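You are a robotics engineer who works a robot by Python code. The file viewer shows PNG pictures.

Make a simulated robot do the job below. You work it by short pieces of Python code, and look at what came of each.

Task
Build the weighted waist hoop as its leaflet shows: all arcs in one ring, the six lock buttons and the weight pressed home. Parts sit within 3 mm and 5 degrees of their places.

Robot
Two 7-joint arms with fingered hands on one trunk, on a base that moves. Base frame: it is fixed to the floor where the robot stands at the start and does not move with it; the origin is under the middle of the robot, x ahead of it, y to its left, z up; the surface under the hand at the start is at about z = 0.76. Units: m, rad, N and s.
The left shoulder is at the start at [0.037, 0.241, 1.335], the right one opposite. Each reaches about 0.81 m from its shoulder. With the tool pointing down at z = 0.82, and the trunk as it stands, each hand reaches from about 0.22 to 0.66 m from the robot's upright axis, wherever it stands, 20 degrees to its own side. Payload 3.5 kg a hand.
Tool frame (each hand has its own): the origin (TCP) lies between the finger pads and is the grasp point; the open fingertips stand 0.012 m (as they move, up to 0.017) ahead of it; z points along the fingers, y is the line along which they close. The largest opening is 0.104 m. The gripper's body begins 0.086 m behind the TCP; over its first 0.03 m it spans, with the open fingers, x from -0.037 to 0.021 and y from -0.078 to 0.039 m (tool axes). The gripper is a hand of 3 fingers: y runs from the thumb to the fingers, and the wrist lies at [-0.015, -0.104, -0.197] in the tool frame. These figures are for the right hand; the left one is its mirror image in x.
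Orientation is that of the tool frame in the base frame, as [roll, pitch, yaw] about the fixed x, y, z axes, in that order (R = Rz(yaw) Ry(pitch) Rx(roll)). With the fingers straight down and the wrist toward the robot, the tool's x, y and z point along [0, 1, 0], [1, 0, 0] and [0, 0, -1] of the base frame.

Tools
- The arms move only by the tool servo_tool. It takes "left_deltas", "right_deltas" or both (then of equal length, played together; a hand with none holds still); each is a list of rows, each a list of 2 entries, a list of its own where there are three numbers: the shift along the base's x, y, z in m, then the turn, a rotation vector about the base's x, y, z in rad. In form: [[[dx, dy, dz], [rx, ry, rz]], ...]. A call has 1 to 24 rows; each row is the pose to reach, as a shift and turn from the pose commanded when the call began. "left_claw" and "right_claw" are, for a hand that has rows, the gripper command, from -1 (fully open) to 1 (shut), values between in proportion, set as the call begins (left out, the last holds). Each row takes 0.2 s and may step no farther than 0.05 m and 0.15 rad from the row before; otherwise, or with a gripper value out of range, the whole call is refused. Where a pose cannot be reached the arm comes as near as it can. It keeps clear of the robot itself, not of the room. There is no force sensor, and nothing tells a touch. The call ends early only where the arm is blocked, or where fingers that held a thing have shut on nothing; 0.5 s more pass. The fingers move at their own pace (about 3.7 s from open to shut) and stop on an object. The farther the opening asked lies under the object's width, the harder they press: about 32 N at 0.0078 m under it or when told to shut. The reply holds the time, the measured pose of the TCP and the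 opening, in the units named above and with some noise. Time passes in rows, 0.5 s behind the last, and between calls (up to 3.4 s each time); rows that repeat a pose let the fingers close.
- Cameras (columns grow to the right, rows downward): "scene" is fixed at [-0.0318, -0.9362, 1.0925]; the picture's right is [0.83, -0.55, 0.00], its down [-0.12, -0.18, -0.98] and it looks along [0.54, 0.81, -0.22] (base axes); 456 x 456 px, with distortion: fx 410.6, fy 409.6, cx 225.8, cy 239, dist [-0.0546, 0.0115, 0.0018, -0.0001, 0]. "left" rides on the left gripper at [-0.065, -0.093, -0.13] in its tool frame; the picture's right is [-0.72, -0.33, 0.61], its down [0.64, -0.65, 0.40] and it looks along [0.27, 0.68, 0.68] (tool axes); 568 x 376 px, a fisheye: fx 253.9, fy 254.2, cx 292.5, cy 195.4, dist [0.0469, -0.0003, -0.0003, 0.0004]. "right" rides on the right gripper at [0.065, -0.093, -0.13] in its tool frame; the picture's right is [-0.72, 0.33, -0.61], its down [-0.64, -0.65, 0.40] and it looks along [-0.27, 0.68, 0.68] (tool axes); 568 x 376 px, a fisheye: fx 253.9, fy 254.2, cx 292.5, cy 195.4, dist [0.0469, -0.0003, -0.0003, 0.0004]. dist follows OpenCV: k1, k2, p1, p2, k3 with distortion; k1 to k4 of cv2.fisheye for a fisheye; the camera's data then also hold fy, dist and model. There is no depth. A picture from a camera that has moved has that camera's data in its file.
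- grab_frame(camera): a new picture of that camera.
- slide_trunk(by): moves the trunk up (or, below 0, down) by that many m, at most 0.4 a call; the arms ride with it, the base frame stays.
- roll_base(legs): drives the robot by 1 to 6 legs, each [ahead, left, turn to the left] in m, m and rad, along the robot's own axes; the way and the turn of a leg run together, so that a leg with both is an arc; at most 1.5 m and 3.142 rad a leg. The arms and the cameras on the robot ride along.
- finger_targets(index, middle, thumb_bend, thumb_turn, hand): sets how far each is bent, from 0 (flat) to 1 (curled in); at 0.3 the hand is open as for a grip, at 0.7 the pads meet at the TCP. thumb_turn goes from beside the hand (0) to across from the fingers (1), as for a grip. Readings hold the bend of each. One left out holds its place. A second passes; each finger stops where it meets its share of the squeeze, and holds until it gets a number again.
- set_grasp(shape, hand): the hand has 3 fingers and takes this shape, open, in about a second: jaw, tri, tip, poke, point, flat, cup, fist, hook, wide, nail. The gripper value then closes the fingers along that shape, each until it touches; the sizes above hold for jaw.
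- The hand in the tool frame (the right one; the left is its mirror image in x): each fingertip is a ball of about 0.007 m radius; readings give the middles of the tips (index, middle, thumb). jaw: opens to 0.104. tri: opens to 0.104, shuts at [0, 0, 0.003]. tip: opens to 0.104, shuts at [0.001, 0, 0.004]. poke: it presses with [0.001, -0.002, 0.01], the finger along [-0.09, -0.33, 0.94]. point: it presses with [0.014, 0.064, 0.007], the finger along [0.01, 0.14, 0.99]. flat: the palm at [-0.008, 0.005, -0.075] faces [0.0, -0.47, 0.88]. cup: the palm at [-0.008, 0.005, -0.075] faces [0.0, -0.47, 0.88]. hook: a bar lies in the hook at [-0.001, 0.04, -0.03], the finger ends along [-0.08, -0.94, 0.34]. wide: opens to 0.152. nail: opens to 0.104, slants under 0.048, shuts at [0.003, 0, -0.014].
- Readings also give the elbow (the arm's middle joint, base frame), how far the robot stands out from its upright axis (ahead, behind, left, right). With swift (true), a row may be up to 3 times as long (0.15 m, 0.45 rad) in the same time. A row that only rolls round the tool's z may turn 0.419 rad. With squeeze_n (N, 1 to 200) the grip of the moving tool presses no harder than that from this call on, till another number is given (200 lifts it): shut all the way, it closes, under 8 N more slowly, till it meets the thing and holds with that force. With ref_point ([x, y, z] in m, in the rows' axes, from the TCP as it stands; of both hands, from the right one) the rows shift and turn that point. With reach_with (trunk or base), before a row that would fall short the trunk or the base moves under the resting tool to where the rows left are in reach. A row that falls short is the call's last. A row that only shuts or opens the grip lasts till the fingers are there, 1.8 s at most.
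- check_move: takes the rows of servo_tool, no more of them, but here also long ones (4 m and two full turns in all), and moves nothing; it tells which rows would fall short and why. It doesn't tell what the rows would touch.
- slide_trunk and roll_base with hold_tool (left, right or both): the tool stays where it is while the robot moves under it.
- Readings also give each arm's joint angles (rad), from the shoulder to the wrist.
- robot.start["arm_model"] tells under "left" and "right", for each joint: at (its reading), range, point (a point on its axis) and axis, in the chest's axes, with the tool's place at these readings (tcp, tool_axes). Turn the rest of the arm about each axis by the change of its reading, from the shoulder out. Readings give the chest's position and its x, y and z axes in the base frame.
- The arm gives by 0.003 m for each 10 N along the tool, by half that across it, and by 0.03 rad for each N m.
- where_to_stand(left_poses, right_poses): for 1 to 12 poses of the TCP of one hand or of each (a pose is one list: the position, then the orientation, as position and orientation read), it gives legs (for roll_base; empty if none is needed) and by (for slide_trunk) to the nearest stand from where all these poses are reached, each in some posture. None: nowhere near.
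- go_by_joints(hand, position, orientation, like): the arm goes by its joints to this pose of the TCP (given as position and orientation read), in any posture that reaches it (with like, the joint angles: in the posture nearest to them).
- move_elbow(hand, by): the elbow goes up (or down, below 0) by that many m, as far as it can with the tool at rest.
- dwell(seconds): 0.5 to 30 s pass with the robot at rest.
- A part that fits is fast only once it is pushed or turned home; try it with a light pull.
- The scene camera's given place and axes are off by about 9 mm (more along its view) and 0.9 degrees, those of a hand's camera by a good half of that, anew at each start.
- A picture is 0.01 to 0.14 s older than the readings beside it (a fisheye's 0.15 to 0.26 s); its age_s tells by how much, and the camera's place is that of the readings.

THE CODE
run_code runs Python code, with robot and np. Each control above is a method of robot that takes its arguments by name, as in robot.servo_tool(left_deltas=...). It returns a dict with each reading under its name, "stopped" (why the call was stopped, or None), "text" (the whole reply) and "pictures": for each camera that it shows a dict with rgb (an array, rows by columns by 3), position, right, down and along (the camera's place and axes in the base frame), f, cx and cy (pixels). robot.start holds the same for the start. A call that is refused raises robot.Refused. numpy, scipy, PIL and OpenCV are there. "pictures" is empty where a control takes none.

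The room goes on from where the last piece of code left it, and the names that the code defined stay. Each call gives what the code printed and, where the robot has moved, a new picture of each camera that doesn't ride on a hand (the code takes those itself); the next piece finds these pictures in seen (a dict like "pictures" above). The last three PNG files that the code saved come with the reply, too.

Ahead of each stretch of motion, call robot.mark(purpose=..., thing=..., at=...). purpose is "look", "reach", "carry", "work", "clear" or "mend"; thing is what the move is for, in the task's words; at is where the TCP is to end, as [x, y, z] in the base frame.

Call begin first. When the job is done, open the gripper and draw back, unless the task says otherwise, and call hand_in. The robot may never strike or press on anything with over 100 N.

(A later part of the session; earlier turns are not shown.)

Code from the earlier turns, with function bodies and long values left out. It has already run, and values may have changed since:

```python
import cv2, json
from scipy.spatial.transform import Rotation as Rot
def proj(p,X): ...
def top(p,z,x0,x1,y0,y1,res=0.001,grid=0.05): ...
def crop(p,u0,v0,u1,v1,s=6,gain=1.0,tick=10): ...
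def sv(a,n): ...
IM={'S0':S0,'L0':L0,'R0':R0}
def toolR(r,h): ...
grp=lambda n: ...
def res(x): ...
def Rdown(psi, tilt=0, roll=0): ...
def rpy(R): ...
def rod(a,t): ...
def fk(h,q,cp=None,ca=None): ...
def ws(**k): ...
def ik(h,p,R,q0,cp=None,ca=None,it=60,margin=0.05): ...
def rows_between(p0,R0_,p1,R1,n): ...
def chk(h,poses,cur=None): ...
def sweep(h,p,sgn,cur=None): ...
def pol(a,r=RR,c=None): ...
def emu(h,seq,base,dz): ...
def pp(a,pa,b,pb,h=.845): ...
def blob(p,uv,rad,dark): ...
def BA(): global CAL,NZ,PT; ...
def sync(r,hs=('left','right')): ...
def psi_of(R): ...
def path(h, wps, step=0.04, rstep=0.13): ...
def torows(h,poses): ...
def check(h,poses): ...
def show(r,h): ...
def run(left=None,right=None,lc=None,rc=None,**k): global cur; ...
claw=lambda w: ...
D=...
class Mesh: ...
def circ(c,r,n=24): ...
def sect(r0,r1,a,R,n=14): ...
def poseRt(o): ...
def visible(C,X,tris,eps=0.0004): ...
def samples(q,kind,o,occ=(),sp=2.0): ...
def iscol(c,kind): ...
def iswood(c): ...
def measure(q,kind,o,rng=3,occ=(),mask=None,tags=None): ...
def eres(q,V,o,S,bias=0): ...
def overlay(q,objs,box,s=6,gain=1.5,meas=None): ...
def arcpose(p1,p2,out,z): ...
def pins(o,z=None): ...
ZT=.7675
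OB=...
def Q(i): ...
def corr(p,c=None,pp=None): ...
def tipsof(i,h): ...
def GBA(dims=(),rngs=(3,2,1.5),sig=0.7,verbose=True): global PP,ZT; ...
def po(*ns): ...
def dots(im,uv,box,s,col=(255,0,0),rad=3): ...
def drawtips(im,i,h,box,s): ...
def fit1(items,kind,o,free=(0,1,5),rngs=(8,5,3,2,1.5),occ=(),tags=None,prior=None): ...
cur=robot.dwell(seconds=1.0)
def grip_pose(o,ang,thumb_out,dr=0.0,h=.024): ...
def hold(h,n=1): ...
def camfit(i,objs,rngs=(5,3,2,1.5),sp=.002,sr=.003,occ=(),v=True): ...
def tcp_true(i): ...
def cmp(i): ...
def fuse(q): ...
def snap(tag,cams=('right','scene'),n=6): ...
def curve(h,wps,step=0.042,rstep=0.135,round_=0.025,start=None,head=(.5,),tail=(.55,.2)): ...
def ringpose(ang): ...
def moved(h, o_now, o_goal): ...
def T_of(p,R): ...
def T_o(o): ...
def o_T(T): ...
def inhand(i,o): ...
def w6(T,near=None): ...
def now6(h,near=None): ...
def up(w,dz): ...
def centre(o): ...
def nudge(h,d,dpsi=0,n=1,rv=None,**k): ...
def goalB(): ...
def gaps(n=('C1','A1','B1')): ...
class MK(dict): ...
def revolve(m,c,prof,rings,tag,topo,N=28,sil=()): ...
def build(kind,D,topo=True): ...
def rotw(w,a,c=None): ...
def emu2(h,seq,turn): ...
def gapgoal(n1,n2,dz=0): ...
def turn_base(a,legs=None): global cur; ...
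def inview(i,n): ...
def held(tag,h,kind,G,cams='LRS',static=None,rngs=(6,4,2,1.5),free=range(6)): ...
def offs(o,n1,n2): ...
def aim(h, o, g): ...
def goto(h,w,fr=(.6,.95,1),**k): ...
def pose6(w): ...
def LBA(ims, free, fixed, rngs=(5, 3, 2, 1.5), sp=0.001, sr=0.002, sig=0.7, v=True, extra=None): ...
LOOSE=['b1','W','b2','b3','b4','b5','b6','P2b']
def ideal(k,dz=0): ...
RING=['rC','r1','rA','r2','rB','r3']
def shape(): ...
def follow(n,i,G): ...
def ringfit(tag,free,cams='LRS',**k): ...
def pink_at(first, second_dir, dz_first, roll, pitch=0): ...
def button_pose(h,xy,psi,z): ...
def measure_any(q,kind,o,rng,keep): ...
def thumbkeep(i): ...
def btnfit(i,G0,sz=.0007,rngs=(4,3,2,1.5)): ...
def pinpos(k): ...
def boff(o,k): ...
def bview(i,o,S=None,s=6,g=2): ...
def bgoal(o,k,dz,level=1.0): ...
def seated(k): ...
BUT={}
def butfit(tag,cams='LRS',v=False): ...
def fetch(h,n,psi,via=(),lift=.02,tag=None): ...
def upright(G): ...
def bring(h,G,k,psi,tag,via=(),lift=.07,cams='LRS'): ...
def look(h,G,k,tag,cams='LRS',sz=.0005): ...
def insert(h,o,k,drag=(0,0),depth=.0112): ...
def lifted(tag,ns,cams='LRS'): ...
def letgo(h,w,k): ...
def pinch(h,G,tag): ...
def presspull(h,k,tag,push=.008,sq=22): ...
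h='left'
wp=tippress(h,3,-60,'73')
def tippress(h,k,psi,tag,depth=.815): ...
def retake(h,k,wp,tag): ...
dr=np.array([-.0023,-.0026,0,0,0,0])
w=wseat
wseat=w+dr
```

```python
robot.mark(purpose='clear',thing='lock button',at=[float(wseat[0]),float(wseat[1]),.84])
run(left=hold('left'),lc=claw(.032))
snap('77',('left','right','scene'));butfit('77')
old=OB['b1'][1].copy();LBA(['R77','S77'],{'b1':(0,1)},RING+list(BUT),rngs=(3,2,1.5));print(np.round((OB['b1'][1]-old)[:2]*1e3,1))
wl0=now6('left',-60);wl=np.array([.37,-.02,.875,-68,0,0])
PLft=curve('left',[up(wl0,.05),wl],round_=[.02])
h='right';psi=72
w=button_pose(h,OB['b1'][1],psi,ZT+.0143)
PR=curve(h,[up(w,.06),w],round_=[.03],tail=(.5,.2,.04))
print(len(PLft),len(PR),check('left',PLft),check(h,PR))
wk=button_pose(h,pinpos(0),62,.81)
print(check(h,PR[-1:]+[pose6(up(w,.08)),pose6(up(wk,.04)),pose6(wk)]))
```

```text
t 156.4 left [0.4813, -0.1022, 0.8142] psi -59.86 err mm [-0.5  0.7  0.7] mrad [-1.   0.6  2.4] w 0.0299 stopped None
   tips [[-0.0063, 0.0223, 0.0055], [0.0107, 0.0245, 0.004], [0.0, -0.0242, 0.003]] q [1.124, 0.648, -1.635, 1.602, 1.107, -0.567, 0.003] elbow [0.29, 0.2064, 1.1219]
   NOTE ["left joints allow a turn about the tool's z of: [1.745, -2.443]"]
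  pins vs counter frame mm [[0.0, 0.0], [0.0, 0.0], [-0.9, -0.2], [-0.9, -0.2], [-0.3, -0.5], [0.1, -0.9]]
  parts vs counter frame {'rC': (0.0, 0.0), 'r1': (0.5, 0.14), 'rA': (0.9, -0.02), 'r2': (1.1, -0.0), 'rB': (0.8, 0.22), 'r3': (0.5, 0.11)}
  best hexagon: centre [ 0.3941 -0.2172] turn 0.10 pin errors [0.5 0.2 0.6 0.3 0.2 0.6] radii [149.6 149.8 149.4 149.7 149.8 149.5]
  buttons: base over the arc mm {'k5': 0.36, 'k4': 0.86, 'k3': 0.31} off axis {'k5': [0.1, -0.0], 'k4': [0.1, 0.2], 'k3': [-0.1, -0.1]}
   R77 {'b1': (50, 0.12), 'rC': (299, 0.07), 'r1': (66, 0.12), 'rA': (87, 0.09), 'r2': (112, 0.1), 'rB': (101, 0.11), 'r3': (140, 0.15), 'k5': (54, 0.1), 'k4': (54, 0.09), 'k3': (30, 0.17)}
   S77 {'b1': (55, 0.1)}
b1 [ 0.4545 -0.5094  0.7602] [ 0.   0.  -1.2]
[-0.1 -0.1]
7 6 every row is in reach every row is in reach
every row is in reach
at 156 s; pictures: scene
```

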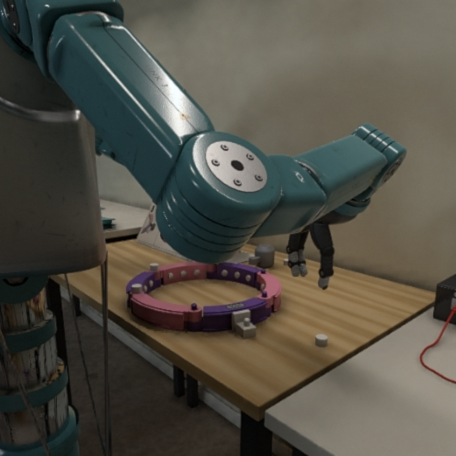

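```python
cmp('R77')
robot.mark(purpose='reach',thing='lock button',at=list(map(float,w[:3])))
run(left=PLft,right=PR,rc=claw(.034))
snap('78',('left','right','scene'));butfit('78');cmp('R78')
old=OB['b1'][1].copy();o,Gb,S=btnfit('R78',inhand('R78',old),sz=.0004);print('  button vs known',np.round((o-old)[:3]*1e3,1))
sv(bview('R78',o,S),'a.png');sv(np.hstack([IM['L78']['rgb'],IM['R78']['rgb']]),'b.png')
```

```text
R77 true-read [ 0.1 -0.1 -0.1] [-1.8  0.1  1.7] true-cmd [ 0.1  0.7 -0.1] [-5.   2.7  1.8]
t 158.3 left [0.369, -0.0182, 0.8752] psi -67.88 err mm [-1.   1.8  0.2] mrad [ 0.9 -0.7  2. ] w 0.0298 stopped None
   tips [[-0.0063, 0.0223, 0.0055], [0.0107, 0.0245, 0.004], [0.0, -0.0242, 0.003]] q [1.168, 1.117, -1.679, 2.142, 1.14, -0.597, -0.115] elbow [0.2088, 0.304, 1.1759]
t 158.3 right [0.4527, -0.5069, 0.7754] psi 72.09 err mm [0.3 2.4 0.9] mrad [-6.   3.   1.6] w 0.0345 stopped None
   tips [[0.0064, 0.0241, 0.0044], [-0.0106, 0.0243, 0.003], [-0.0001, -0.0246, 0.003]] q [0.316, 0.642, -0.241, 1.356, 1.292, -1.272, -1.314] elbow [0.1566, -0.6117, 1.0205]
   NOTE ["left joints allow a turn about the tool's z of: [3.491, -1.745]", "right joints allow a turn about the tool's z of: [1.92, -2.094]"]
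  pins vs counter frame mm [[0.0, 0.0], [0.0, 0.0], [-1.0, 0.3], [-1.3, 0.2], [-0.7, 0.0], [0.4, -0.8]]
  parts vs counter frame {'rC': (0.0, 0.0), 'r1': (0.9, 0.36), 'rA': (1.2, 0.13), 'r2': (1.2, -0.04), 'rB': (0.6, 0.52), 'r3': (0.5, 0.05)}
  best hexagon: centre [ 0.3942 -0.2171] turn 0.18 pin errors [0.3 0.1 0.6 0.5 0.3 0.9] radii [149.7 150.1 149.4 149.7 150.1 149.1]
  buttons: base over the arc mm {'k5': 0.59, 'k4': 0.42, 'k3': 0.48} off axis {'k5': [-0.1, -0.0], 'k4': [0.1, 0.1], 'k3': [0.0, -0.0]}
   R78 true-read [-0.1 -0.7 -0.9] [ 1.8  0.1 -1.2] true-cmd [0.2 1.7 0. ] [-4.1  3.1  0.3]
  button in hand: base [-2.3 -1.1 14.3] axis tilt deg [ 0.  -0.9] n 38 res 0.14
  button vs known [-0.1  0.1  0. ]
at 158 s; pictures: scene, a.png, b.png
```

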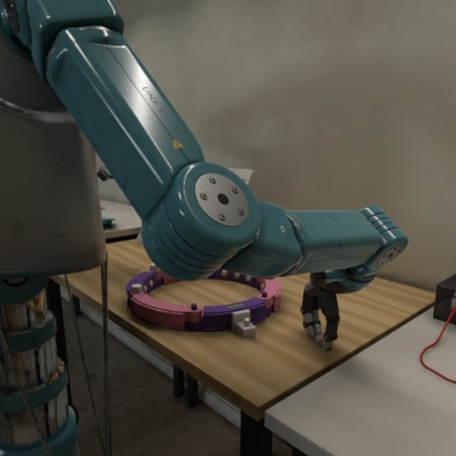

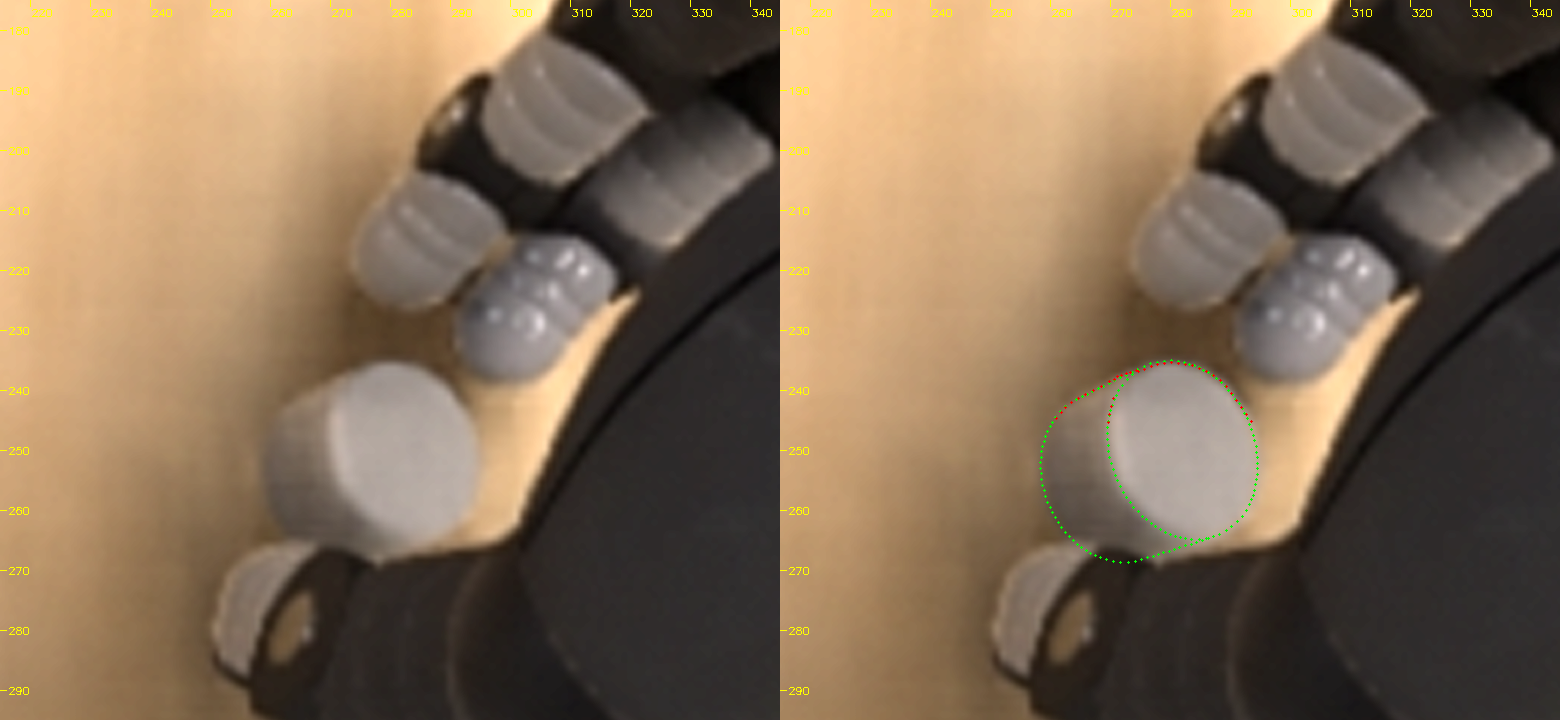

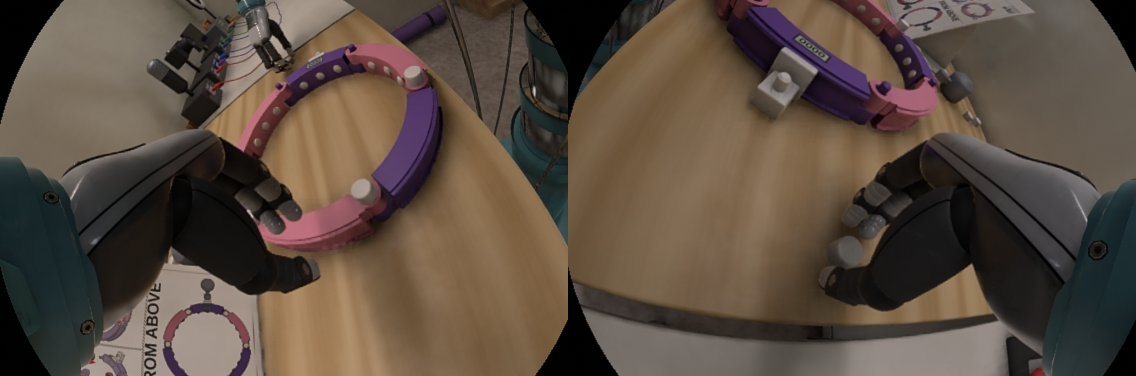

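```python
LOOSE.remove('b1')
o,Gb,S=pinch(h,Gb,'79')
sv(bview('R79',o,S),'a.png')
```

```text
t 159.8 right [0.4522, -0.5097, 0.7748] psi 72.09 err mm [-0.3  1.7  0.3] mrad [-6.   3.   1.6] w 0.0176 stopped None
   tips [[0.0059, 0.0124, 0.0028], [-0.0113, 0.0147, 0.0025], [0.0003, -0.0141, 0.0027]] q [0.314, 0.646, -0.237, 1.353, 1.295, -1.274, -1.319] elbow [0.1607, -0.6127, 1.0203]
   NOTE ["right joints allow a turn about the tool's z of: [1.92, -2.094]"]
  button in hand: base [-3.6  1.5 14.2] axis tilt deg [-1.3 -1. ] n 43 res 0.18
at 160 s; pictures: scene, a.png
```

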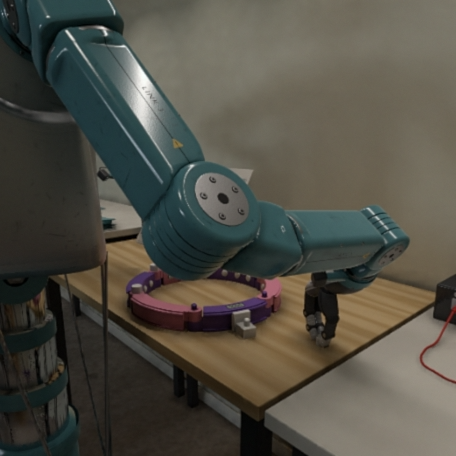

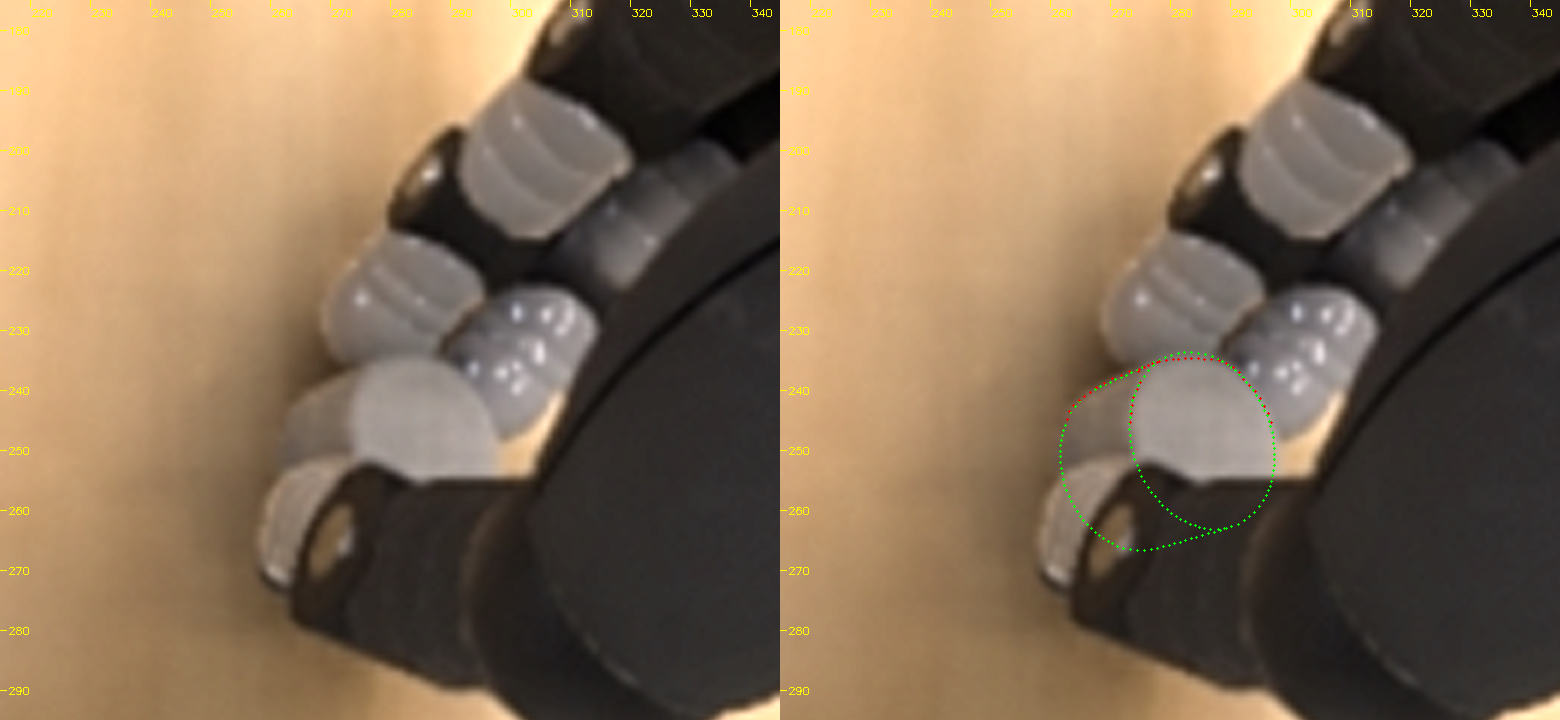

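```python
snap('79b',('right',));r=IM['R79b']['read'];print(r['right_width'],r['right_fingertips'])
o,Gb,S=btnfit('R79b',Gb,sz=.0004)
assert r['right_width']<.019
o,Gb,S=bring(h,Gb,0,64,'80')
```

```text
0.0176 [[0.0059, 0.0124, 0.0028], [-0.0113, 0.0147, 0.0025], [0.0003, -0.0141, 0.0027]]
  button in hand: base [-3.6  1.6 14.2] axis tilt deg [-1.5 -1.7] n 44 res 0.17
t 162.4 right [0.2994, -0.3337, 0.8291] psi 63.90 err mm [0.7 1.7 0.7] mrad [-0.6  4.7 -1.8] w 0.0152 stopped None
   tips [[0.0062, 0.0138, 0.0042], [-0.0114, 0.0148, 0.0041], [0.0003, -0.0141, 0.0027]] q [-0.171, 0.543, -0.351, 2.267, 0.714, -1.222, -0.524] elbow [0.0336, -0.5824, 0.9916]
   NOTE ["right joints allow a turn about the tool's z of: [1.047, -4.363]"]
  pins vs counter frame mm [[-0.0, 0.0], [-0.0, 0.0], [-0.4, -0.2], [-0.7, -0.3], [-0.2, 0.1], [0.6, -0.6]]
  parts vs counter frame {'rC': (0.0, 0.0), 'r1': (0.4, 0.01), 'rA': (0.6, 0.13), 'r2': (0.6, -0.21), 'rB': (0.4, 0.41), 'r3': (0.4, -0.13)}
  best hexagon: centre [ 0.3941 -0.2172] turn 0.05 pin errors [0.3 0.1 0.3 0.6 0.3 0.8] radii [149.8 149.9 149.7 149.5 150.3 149.2]
  buttons: base over the arc mm {'k5': 0.57, 'k4': 0.57, 'k3': 0.34} off axis {'k5': [-0.2, -0.1], 'k4': [0.1, 0.1], 'k3': [0.0, -0.0]}
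   R80 true-read [-0.5  1.1 -1. ] [-0.5 -0.1  2.2] true-cmd [ 0.2  2.8 -0.3] [-1.1  4.6  0.4]
  button in hand: base [-3.6  0.8 14.2] axis tilt deg [-2.7 -0.9] n 42 res 0.24
  button base - pin top mm [0.06 2.13 4.12] over seat 14.06 axis deg [ 2.3 -2. ] top - pin axis [0.63 1.65]
at 162 s; pictures: scene, a.png, b.png
```

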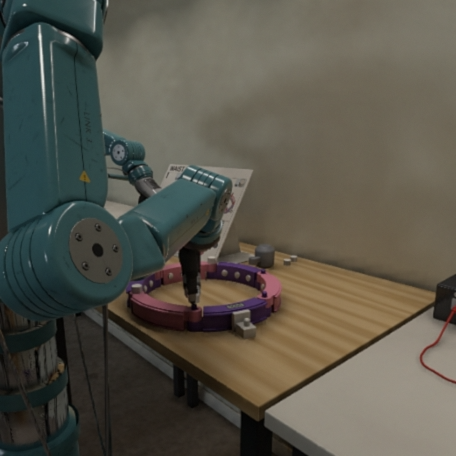

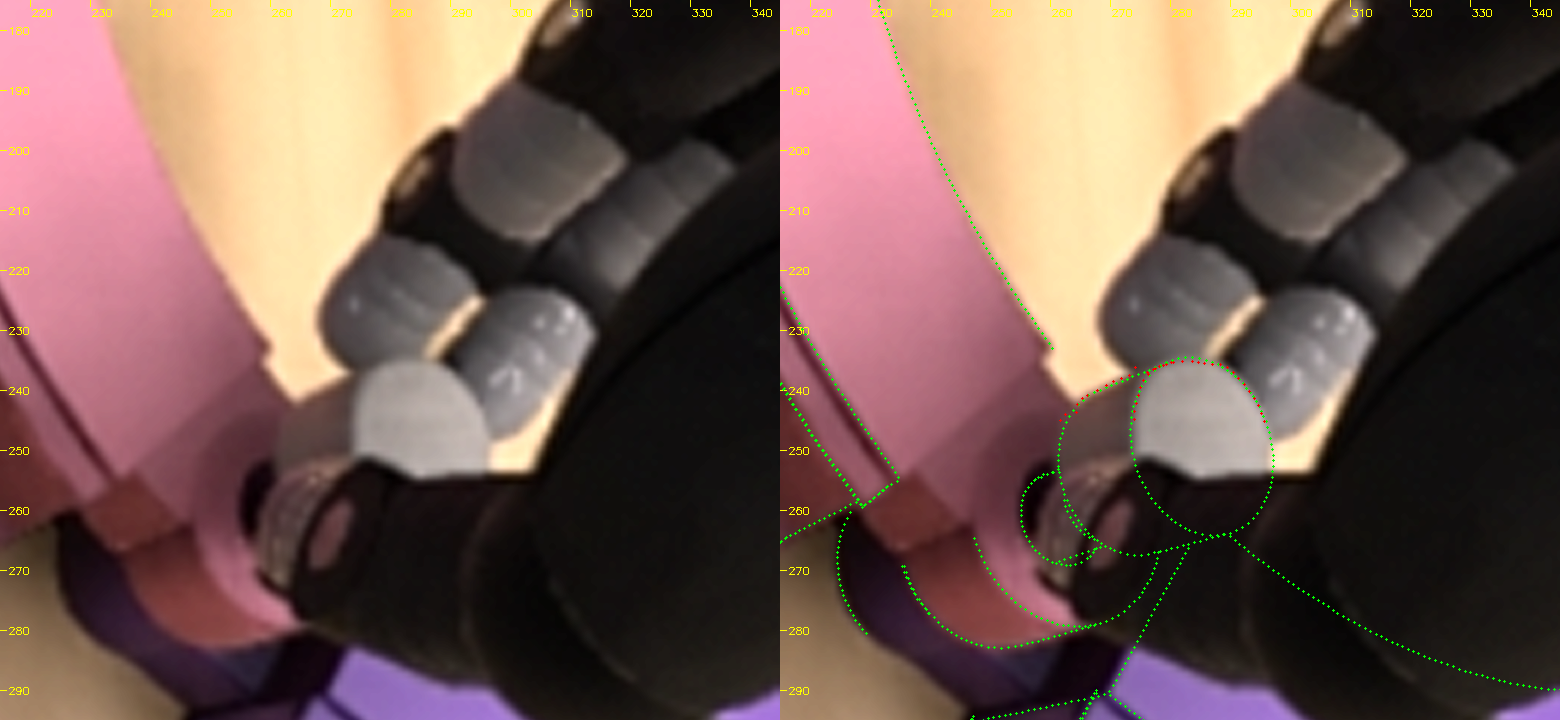

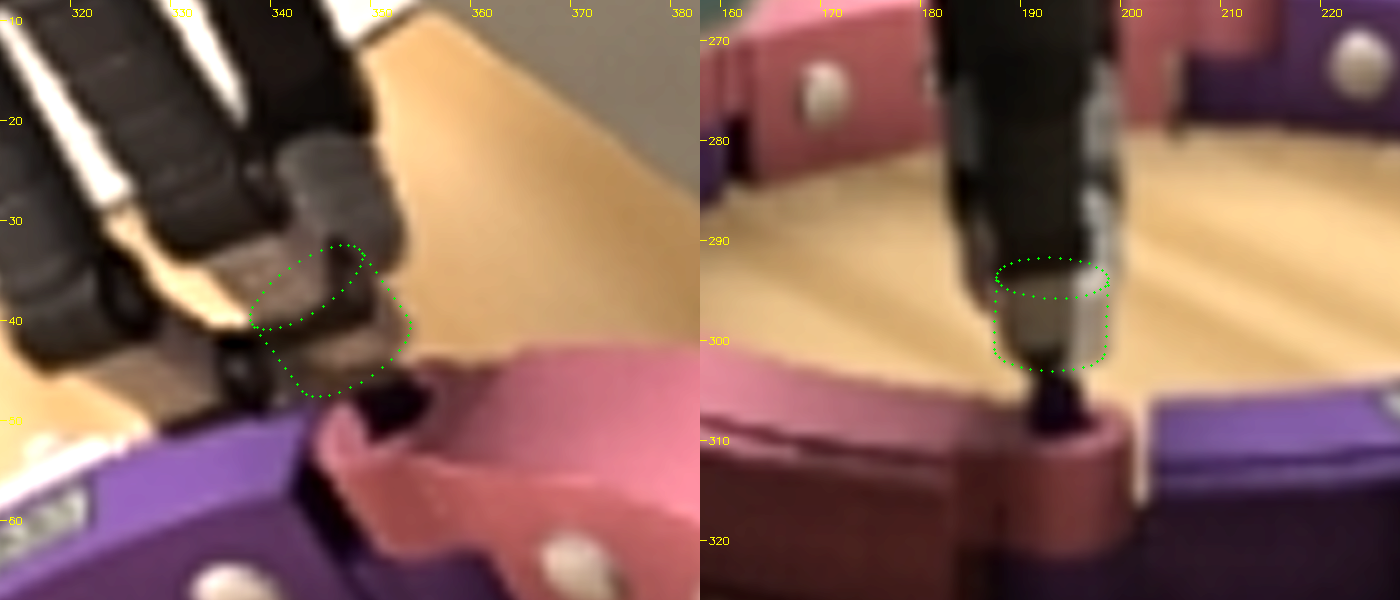

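```python
insert(h,o,0)
o,Gb,S=look(h,Gb,0,'81')
```

```text
t 163.9 right [0.2992, -0.3367, 0.8165] psi 63.93 err mm [1.  0.5 1.4] mrad [-6.1  1.5 -1.1] w 0.0153 stopped None
   tips [[0.0058, 0.0112, 0.0039], [-0.0114, 0.0148, 0.0041], [0.0003, -0.0141, 0.0027]] q [-0.195, 0.543, -0.365, 2.246, 0.67, -1.176, -0.546] elbow [0.0291, -0.5834, 0.9929]
   NOTE ["right joints allow a turn about the tool's z of: [0.873, -4.363]"]
  pins vs counter frame mm [[0.0, 0.0], [0.0, 0.0], [0.3, -0.9], [0.7, -0.7], [1.3, 0.3], [1.5, 0.1]]
  parts vs counter frame {'rC': (0.0, 0.0), 'r1': (0.5, -0.29), 'rA': (1.0, -0.16), 'r2': (1.0, -0.45), 'rB': (1.4, 0.09), 'r3': (0.9, -0.41)}
  best hexagon: centre [ 0.394  -0.2173] turn -0.22 pin errors [0.2 0.4 0.3 0.4 0.3 0.8] radii [150.2 149.6 149.8 149.6 150.2 149.2]
  buttons: base over the arc mm {'k5': 0.61, 'k4': 0.61, 'k3': 0.57} off axis {'k5': [-0.1, -0.1], 'k4': [0.1, 0.1], 'k3': [0.0, -0.0]}
   R81 true-read [-0.9  1.3 -0.3] [1.7 1.  1.2] true-cmd [0.1 1.8 1.1] [-4.4  2.6  0.2]
  button in hand: base [-3.2  0.9 14.2] axis tilt deg [-3.6 -1.4] n 42 res 0.25
  button base - pin top mm [-0.44 -0.09 -7.65] over seat 2.29 axis deg [ 1.6 -1.6] top - pin axis [-0.04 -0.48]
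at 164 s; pictures: scene, a.png, b.png
```

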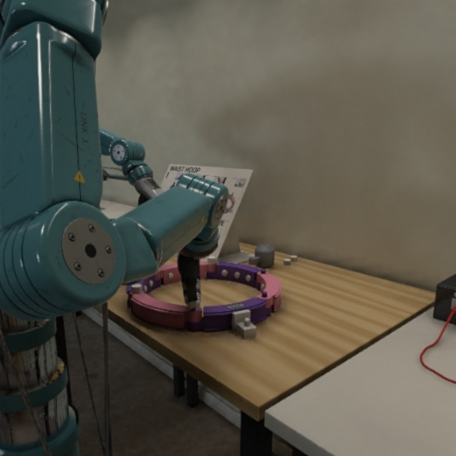

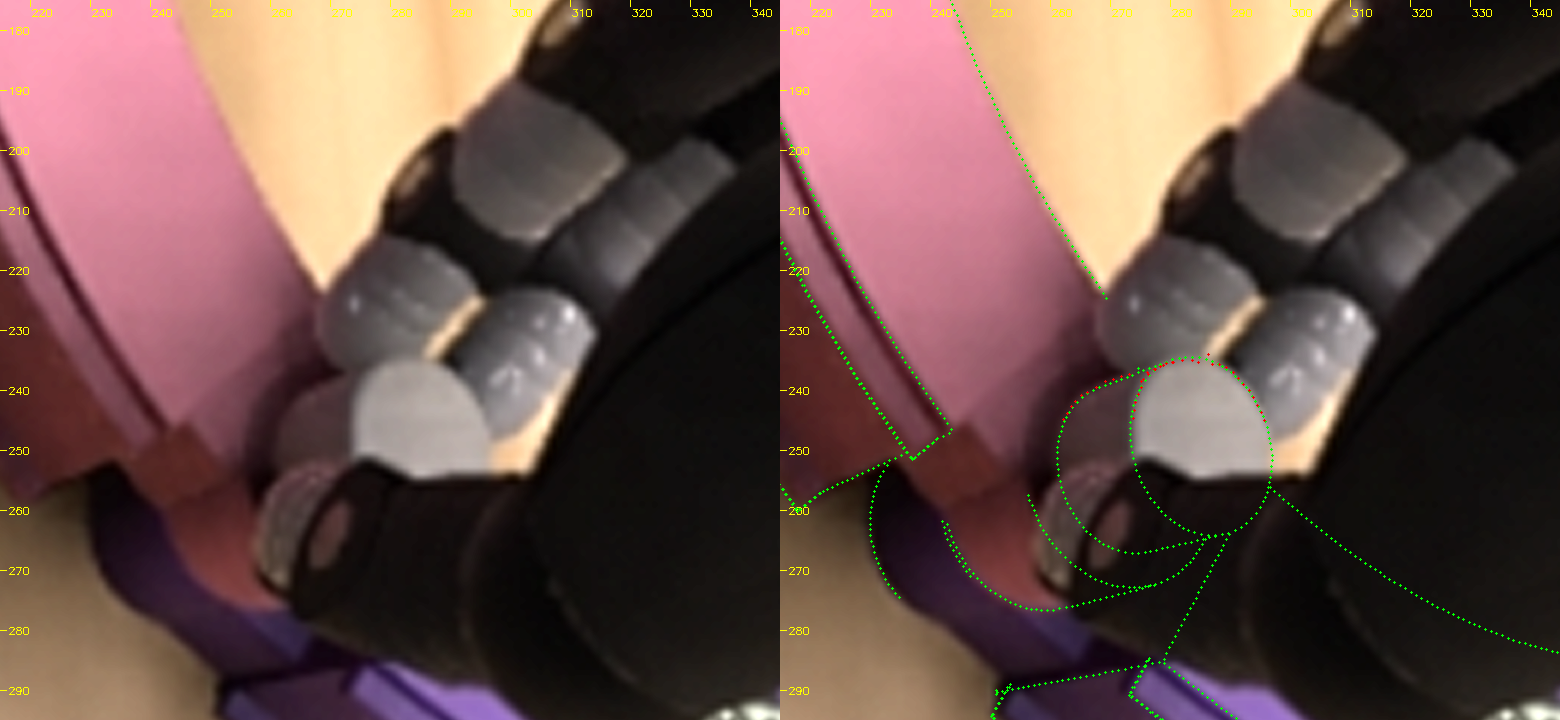

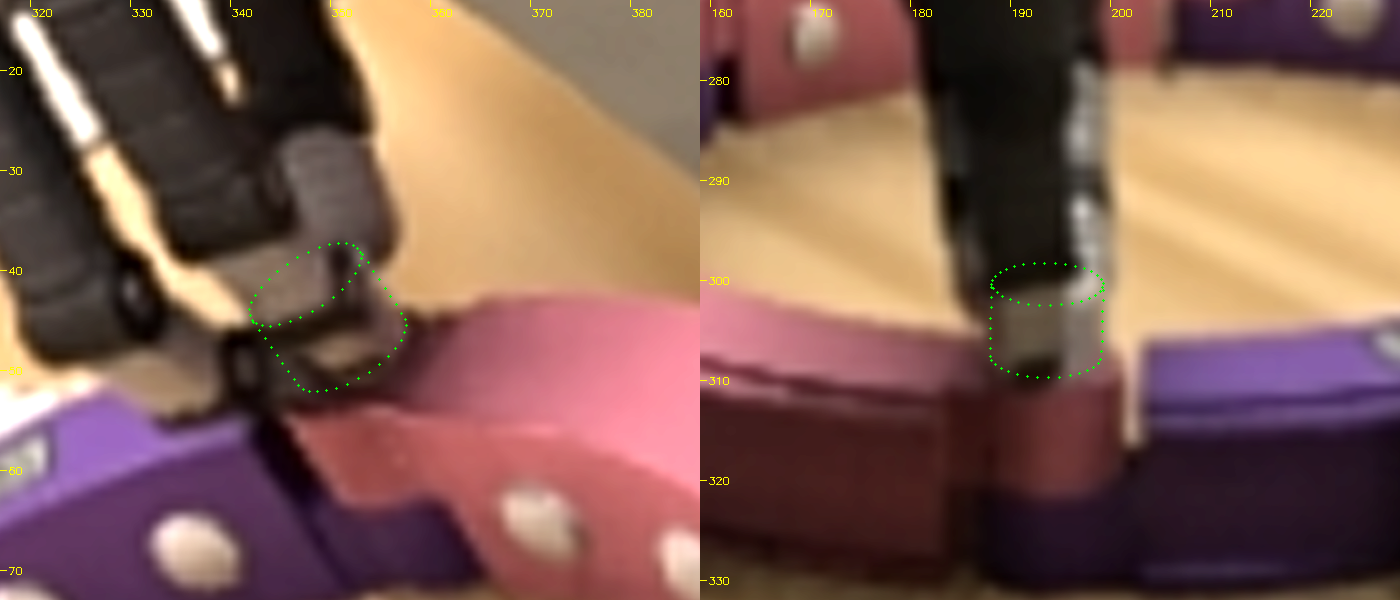

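```python
def press(h,G,k,tag,push=.009,sq=22,wd=.0095):
    w=now6(h)
    run(**{h:[pose6(up(w,d)) for d in(-push*.25,-push*.65,-push,-push)],h[0]+'c':claw(wd)},squeeze_n=sq)
    return look(h,G,k,tag,sz=.0015)
def pull(h,k,tag,dr=(0,0)):
    w=now6(h);w[2]=cur[h+'_position'][2]+.0007;dr=np.r_[dr,0,0,0,0]*1e-3
    run(**{h:[pose6(v) for v in(up(w,-.003),up(w,.0015)+dr*.3,up(w,.0035)+dr)]})
    snap(tag,('left','right','scene'));lifted(tag,[RING[k-1],RING[k]]);return w+dr
o,Gb,S=press(h,Gb,0,'82')
```

```text
t 165.1 right [0.2982, -0.3325, 0.8119] psi 64.00 err mm [-0.   4.7  5.8] mrad [ 1.5 -1.1  0.2] w 0.0137 stopped None
   tips [[0.0061, 0.0109, 0.0031], [-0.0108, 0.0142, 0.0028], [0.0009, -0.0142, 0.0031]] q [-0.199, 0.543, -0.368, 2.232, 0.672, -1.155, -0.557] elbow [0.0274, -0.5821, 0.9937]
   NOTE ["right joints allow a turn about the tool's z of: [0.873, -4.363]"]
  pins vs counter frame mm [[0.0, 0.0], [0.0, 0.0], [0.3, -1.0], [0.4, -0.9], [1.1, 0.1], [1.3, -0.0]]
  parts vs counter frame {'rC': (0.0, 0.0), 'r1': (0.5, -0.38), 'rA': (1.0, -0.06), 'r2': (1.0, -0.43), 'rB': (1.2, 0.06), 'r3': (0.7, -0.32)}
  best hexagon: centre [ 0.3941 -0.2173] turn -0.19 pin errors [0.1 0.5 0.2 0.6 0.2 0.7] radii [150.1 149.5 149.9 149.5 150.1 149.3]
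  buttons: base over the arc mm {'k5': 0.53, 'k4': 0.62, 'k3': 0.22} off axis {'k5': [-0.1, -0.0], 'k4': [0.0, 0.1], 'k3': [0.0, -0.0]}
   R82 true-read [-0.1 -1.6 -0.5] [-0.3 -0.3  0.1] true-cmd [-0.1  3.1  5.3] [ 1.3 -1.4  0.2]
  button in hand: base [-4.9  1.8 13.2] axis tilt deg [-3.5 -0.6] n 41 res 0.21
  button base - pin top mm [  1.09   1.29 -11.36] over seat -1.42 axis deg [ 1.7 -1.2] top - pin axis [1.5 1. ]
at 165 s; pictures: scene, a.png, b.png
```

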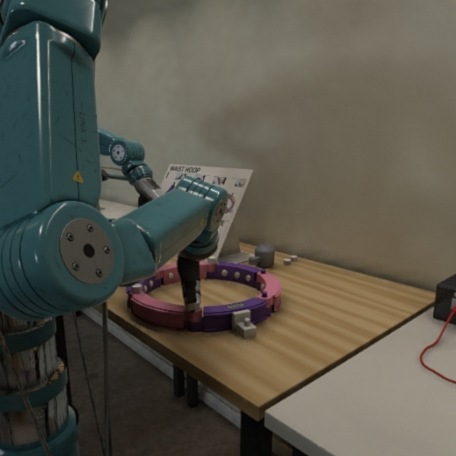

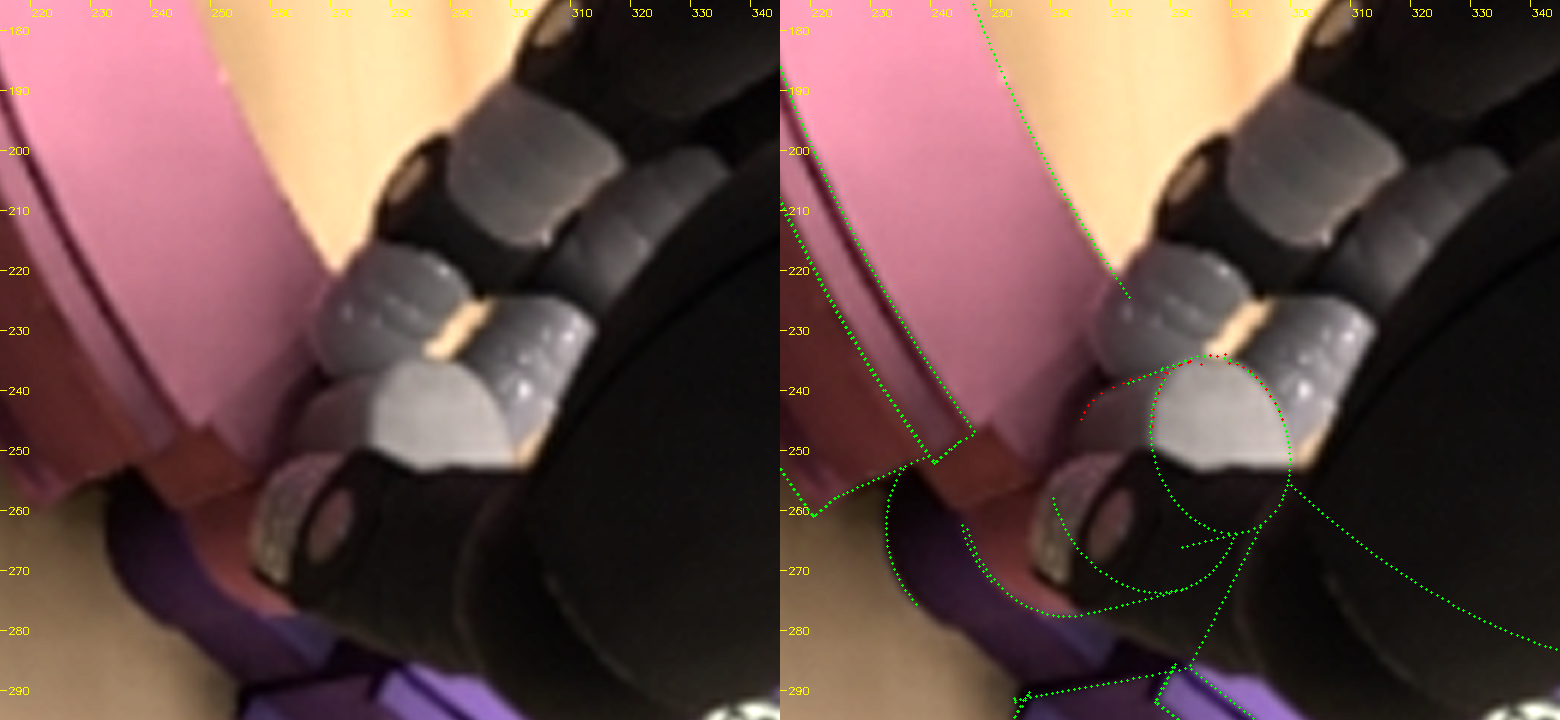

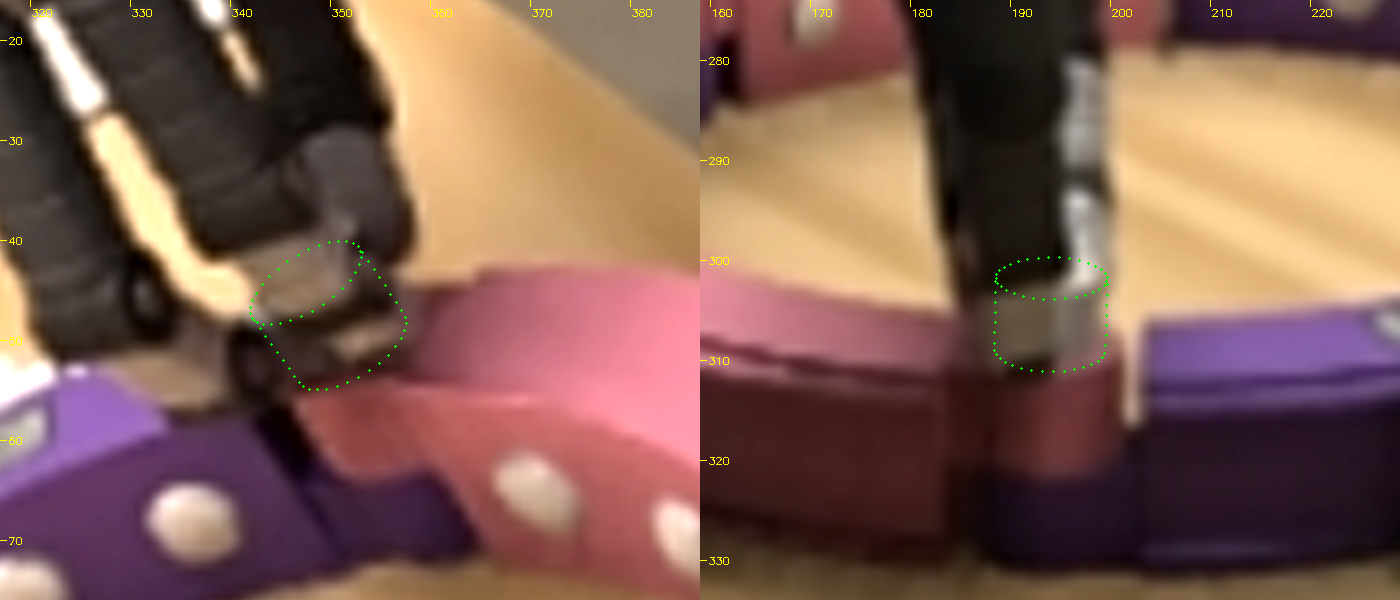

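```python
def onaxis(i,o,k):
    c=Q(i)['position'];p=(T_o(o)@[0,0,.010,1])[:3];d=p-c;t=((pinpos(k)-p)[:2]@d[:2])/(d[:2]@d[:2]);q=p+t*d
    print('  on the pin axis: over the arc %.2f'%((q[2]-.010-ZT-D['Hp'])*1e3),'side',np.round((q-pinpos(k))[:2]*1e3,1))
onaxis('R82',o,0)
wseat=pull(h,0,'83',dr=(0,.8))
o,Gb,S=btnfit('R83',Gb,sz=.0015);onaxis('R83',o,0)
sv(np.hstack([crop(IM[i],165,280,225,335,10,2) for i in('S82','S83')]),'b.png')
```

```text
on the pin axis: over the arc 0.58 side [-0.2  0.3]
t 166.2 right [0.2992, -0.3355, 0.8164] psi 63.99 err mm [1.  0.9 0.3] mrad [-5.7  2.4 -0. ] w 0.0134 stopped None
   tips [[0.007, 0.0107, 0.0043], [-0.0118, 0.0149, 0.0038], [0.0009, -0.0142, 0.0031]] q [-0.194, 0.545, -0.368, 2.246, 0.668, -1.176, -0.543] elbow [0.0278, -0.5852, 0.9923]
   NOTE ["right joints allow a turn about the tool's z of: [0.873, -4.363]"]
  ends over the table mm {'r3': [-0.1, 2.0], 'rC': [1.3, 0.1]}
  pins vs counter frame mm [[0.0, 0.0], [0.0, 0.0], [-0.0, -0.2], [0.0, -0.1], [0.7, 0.7], [1.2, 0.4]]
  parts vs counter frame {'rC': (0.0, 0.0), 'r1': (0.2, -0.03), 'rA': (0.1, -0.02), 'r2': (0.4, -0.42), 'rB': (1.0, 0.24), 'r3': (0.9, -0.35)}
  best hexagon: centre [ 0.394  -0.2179] turn -0.11 pin errors [0.3 0.1 0.3 0.5 0.5 0.8] radii [150.3 150.  149.7 149.6 150.4 149.2]
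  button in hand: base [-3.8  0.5 13.3] axis tilt deg [-4.6 -2.5] n 41 res 0.19
  on the pin axis: over the arc 2.44 side [ 0.2 -0.4]
at 166 s; pictures: scene, b.png
```

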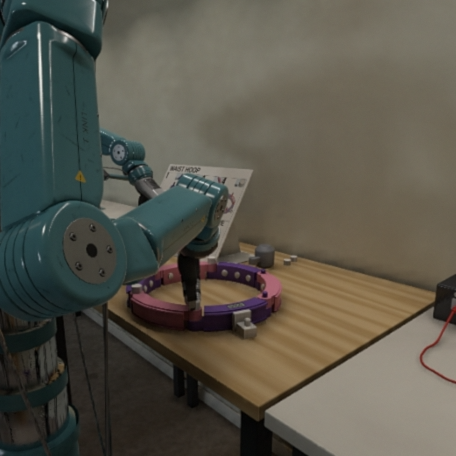

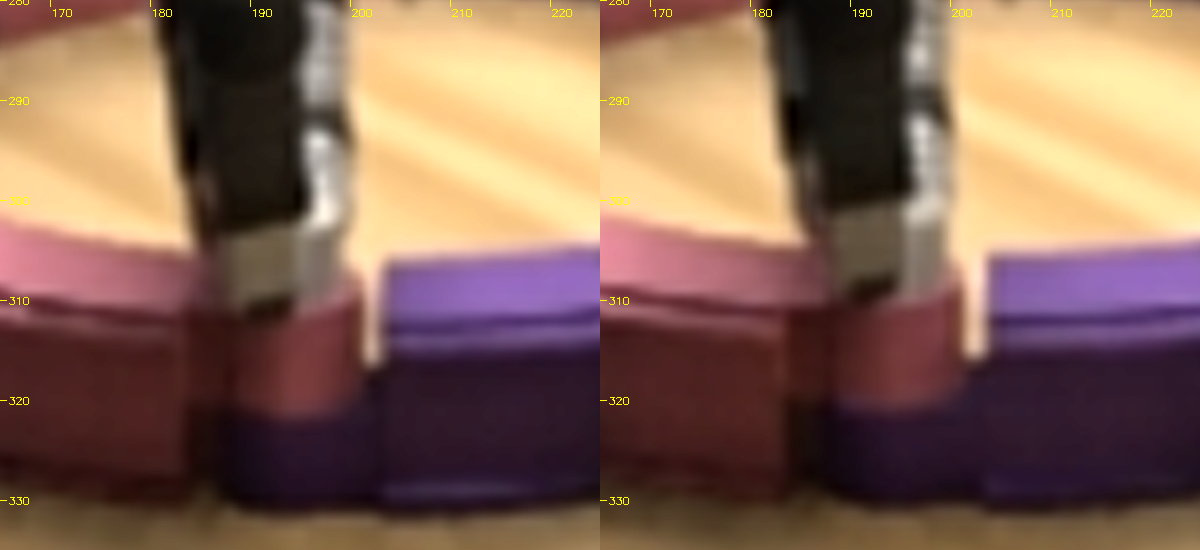

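```python
wseat[2]=.814
letgo(h,wseat,0)
snap('84',('left','right','scene'));butfit('84')
po('b2','b3','W','rC')
def P6(x,y,z,psi): return [float(x),float(y),float(z)]+list(map(float,Rot.from_matrix(Rdown(psi)).as_euler('xyz')))
pinW=(T_o(OB['rC'][1])@[D['rx']-D['R'],0,D['rpz'],1])[:3];print(pinW)
bodyW=(T_o(OB['rC'][1])@[D['rx']-D['R']+D['wd'],0,.04,1])[:3];print(bodyW)
L_=[P6(*OB['b2'][1][:2],.774,30),P6(*OB['b3'][1][:2],.774,30),P6(*pinpos(1)[:2],.806,40),P6(*pinpos(2)[:2],.806,40),P6(.66,-.097,.8,105),P6(*bodyW,-8)]
print(robot.where_to_stand(right_poses=L_)['text'][:300])
print(robot.where_to_stand(right_poses=L_[:4])['text'][:300])
print(robot.where_to_stand(right_poses=L_[:5])['text'][:300])
```

```text
t 167.1 right [0.298, -0.336, 0.8146] psi 63.99 err mm [-0.2  0.4  0.9] mrad [-5.7  2.4 -0. ] w 0.0133 stopped None
   tips [[0.0069, 0.0113, 0.0029], [-0.0118, 0.0149, 0.0038], [0.0009, -0.0142, 0.0031]] q [-0.195, 0.545, -0.368, 2.241, 0.668, -1.169, -0.546] elbow [0.0278, -0.5852, 0.9923]
   NOTE ["right joints allow a turn about the tool's z of: [0.873, -4.363]"]
t 168.3 right [0.2982, -0.3359, 0.8146] psi 63.99 err mm [-0.   0.5  0.9] mrad [-5.7  2.4 -0. ] w 0.0282 stopped None
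   tips [[0.0055, 0.0206, 0.0044], [-0.0107, 0.021, 0.0039], [-0.0005, -0.0223, 0.0028]] q [-0.195, 0.545, -0.37, 2.241, 0.668, -1.169, -0.546] elbow [0.0278, -0.5852, 0.9923]
   NOTE ["right joints allow a turn about the tool's z of: [0.873, -4.363]"]
  pins vs counter frame mm [[0.0, 0.0], [0.0, 0.0], [-0.1, -0.5], [0.4, -0.3], [1.2, 0.8], [1.3, 0.7]]
  parts vs counter frame {'rC': (0.0, 0.0), 'r1': (0.4, -0.17), 'rA': (0.5, -0.21), 'r2': (0.8, -0.49), 'rB': (1.4, 0.08), 'r3': (1.1, -0.58)}
  best hexagon: centre [ 0.3942 -0.2178] turn -0.21 pin errors [0.4 0.1 0.5 0.5 0.5 0.8] radii [150.4 149.9 149.5 149.6 150.4 149.2]
  buttons: base over the arc mm {'k5': 0.5, 'k4': 0.71, 'k3': 0.32, 'k0': 1.32} off axis {'k5': [-0.2, 0.0], 'k4': [0.1, 0.1], 'k3': [-0.0, 0.0], 'k0': [-0.1, 0.1]}
b2 [ 0.7263 -0.116   0.7602] [ 0.    0.   -4.25]
b3 [ 0.7676 -0.0983  0.7602] [0.   0.   2.74]
W [ 0.6601 -0.0952  0.7602] [ 0.   0.  15.4]
rC [ 0.3744 -0.3666  0.7602] [  0.     0.   -97.37]
[ 0.3687 -0.4113  0.7923]
[ 0.362  -0.4629  0.8002]
legs: [[0.075, 0.15, 0.0], [0.0, 0.0, 0.524]]
by: -0.1
legs: [[0.075, 0.15, 0.0], [0.0, 0.0, 0.524]]
by: -0.1
legs: [[0.075, 0.15, 0.0], [0.0, 0.0, 0.524]]
by: -0.1
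at 168 s; pictures: scene
```

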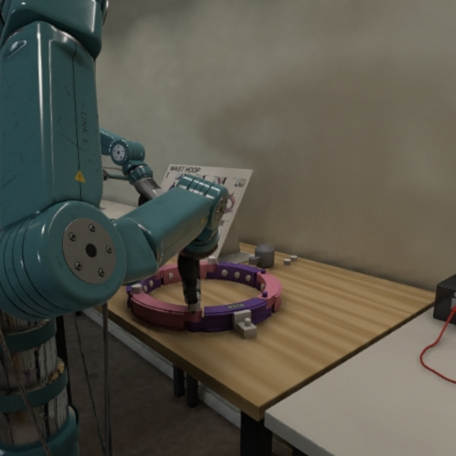

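```python
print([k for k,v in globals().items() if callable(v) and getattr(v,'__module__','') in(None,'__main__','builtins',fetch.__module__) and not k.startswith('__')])
im=crop(IM['S84'],0,0,456,456,3,1.7,tick=20)
def line(im,q,a,b,s,col,off=(0,0)):
    for t in np.linspace(0,1,60):
        X=np.array(a)+(np.array(b)-np.array(a))*t
        if (X-q['position'])@q['along']<.05: continue
        u=(proj(q,X)-off)*s
        if np.abs(u).max()<5000: cv2.circle(im,(int(u[0]),int(u[1])),1,col,-1)
q=Q('S84')
for x in(.15,.81): line(im,q,[x,-.62,ZT],[x,.5,ZT],3,(0,255,0))
for x in(.8,.9): line(im,q,[x,-.2,0],[x,2,0],3,(255,0,0))
sv(im,'a.png')
im=crop(IM['R77'],0,0,568,376,2,1.5,tick=20);q=Q('R77')
for x in(.15,.81): line(im,q,[x,-.62,ZT],[x,.5,ZT],2,(0,255,0))
for x in(.8,.9): line(im,q,[x,-1.5,0],[x,1,0],2,(255,0,0))
sv(im,'b.png')
```

```text
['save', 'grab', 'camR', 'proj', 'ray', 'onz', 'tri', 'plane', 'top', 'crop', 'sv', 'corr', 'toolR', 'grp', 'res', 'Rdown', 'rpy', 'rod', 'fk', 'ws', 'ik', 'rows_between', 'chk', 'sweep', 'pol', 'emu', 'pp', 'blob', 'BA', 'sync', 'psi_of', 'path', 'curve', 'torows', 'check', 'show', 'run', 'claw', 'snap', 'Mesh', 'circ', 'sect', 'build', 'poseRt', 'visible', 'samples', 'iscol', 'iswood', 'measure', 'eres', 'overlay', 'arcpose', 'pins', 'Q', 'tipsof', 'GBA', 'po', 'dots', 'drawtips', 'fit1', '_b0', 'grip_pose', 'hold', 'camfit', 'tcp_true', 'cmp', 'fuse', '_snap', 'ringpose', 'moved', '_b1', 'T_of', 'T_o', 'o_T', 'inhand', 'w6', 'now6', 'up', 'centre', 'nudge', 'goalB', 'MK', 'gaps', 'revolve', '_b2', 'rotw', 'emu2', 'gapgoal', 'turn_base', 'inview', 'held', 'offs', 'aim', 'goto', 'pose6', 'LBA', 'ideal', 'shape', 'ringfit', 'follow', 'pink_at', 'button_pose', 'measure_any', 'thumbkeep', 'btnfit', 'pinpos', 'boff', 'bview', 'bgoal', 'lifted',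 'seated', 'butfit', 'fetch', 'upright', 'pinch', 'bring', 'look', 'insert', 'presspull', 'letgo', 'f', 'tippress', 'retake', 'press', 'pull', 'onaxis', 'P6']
at 168 s; pictures: a.png, b.png
```

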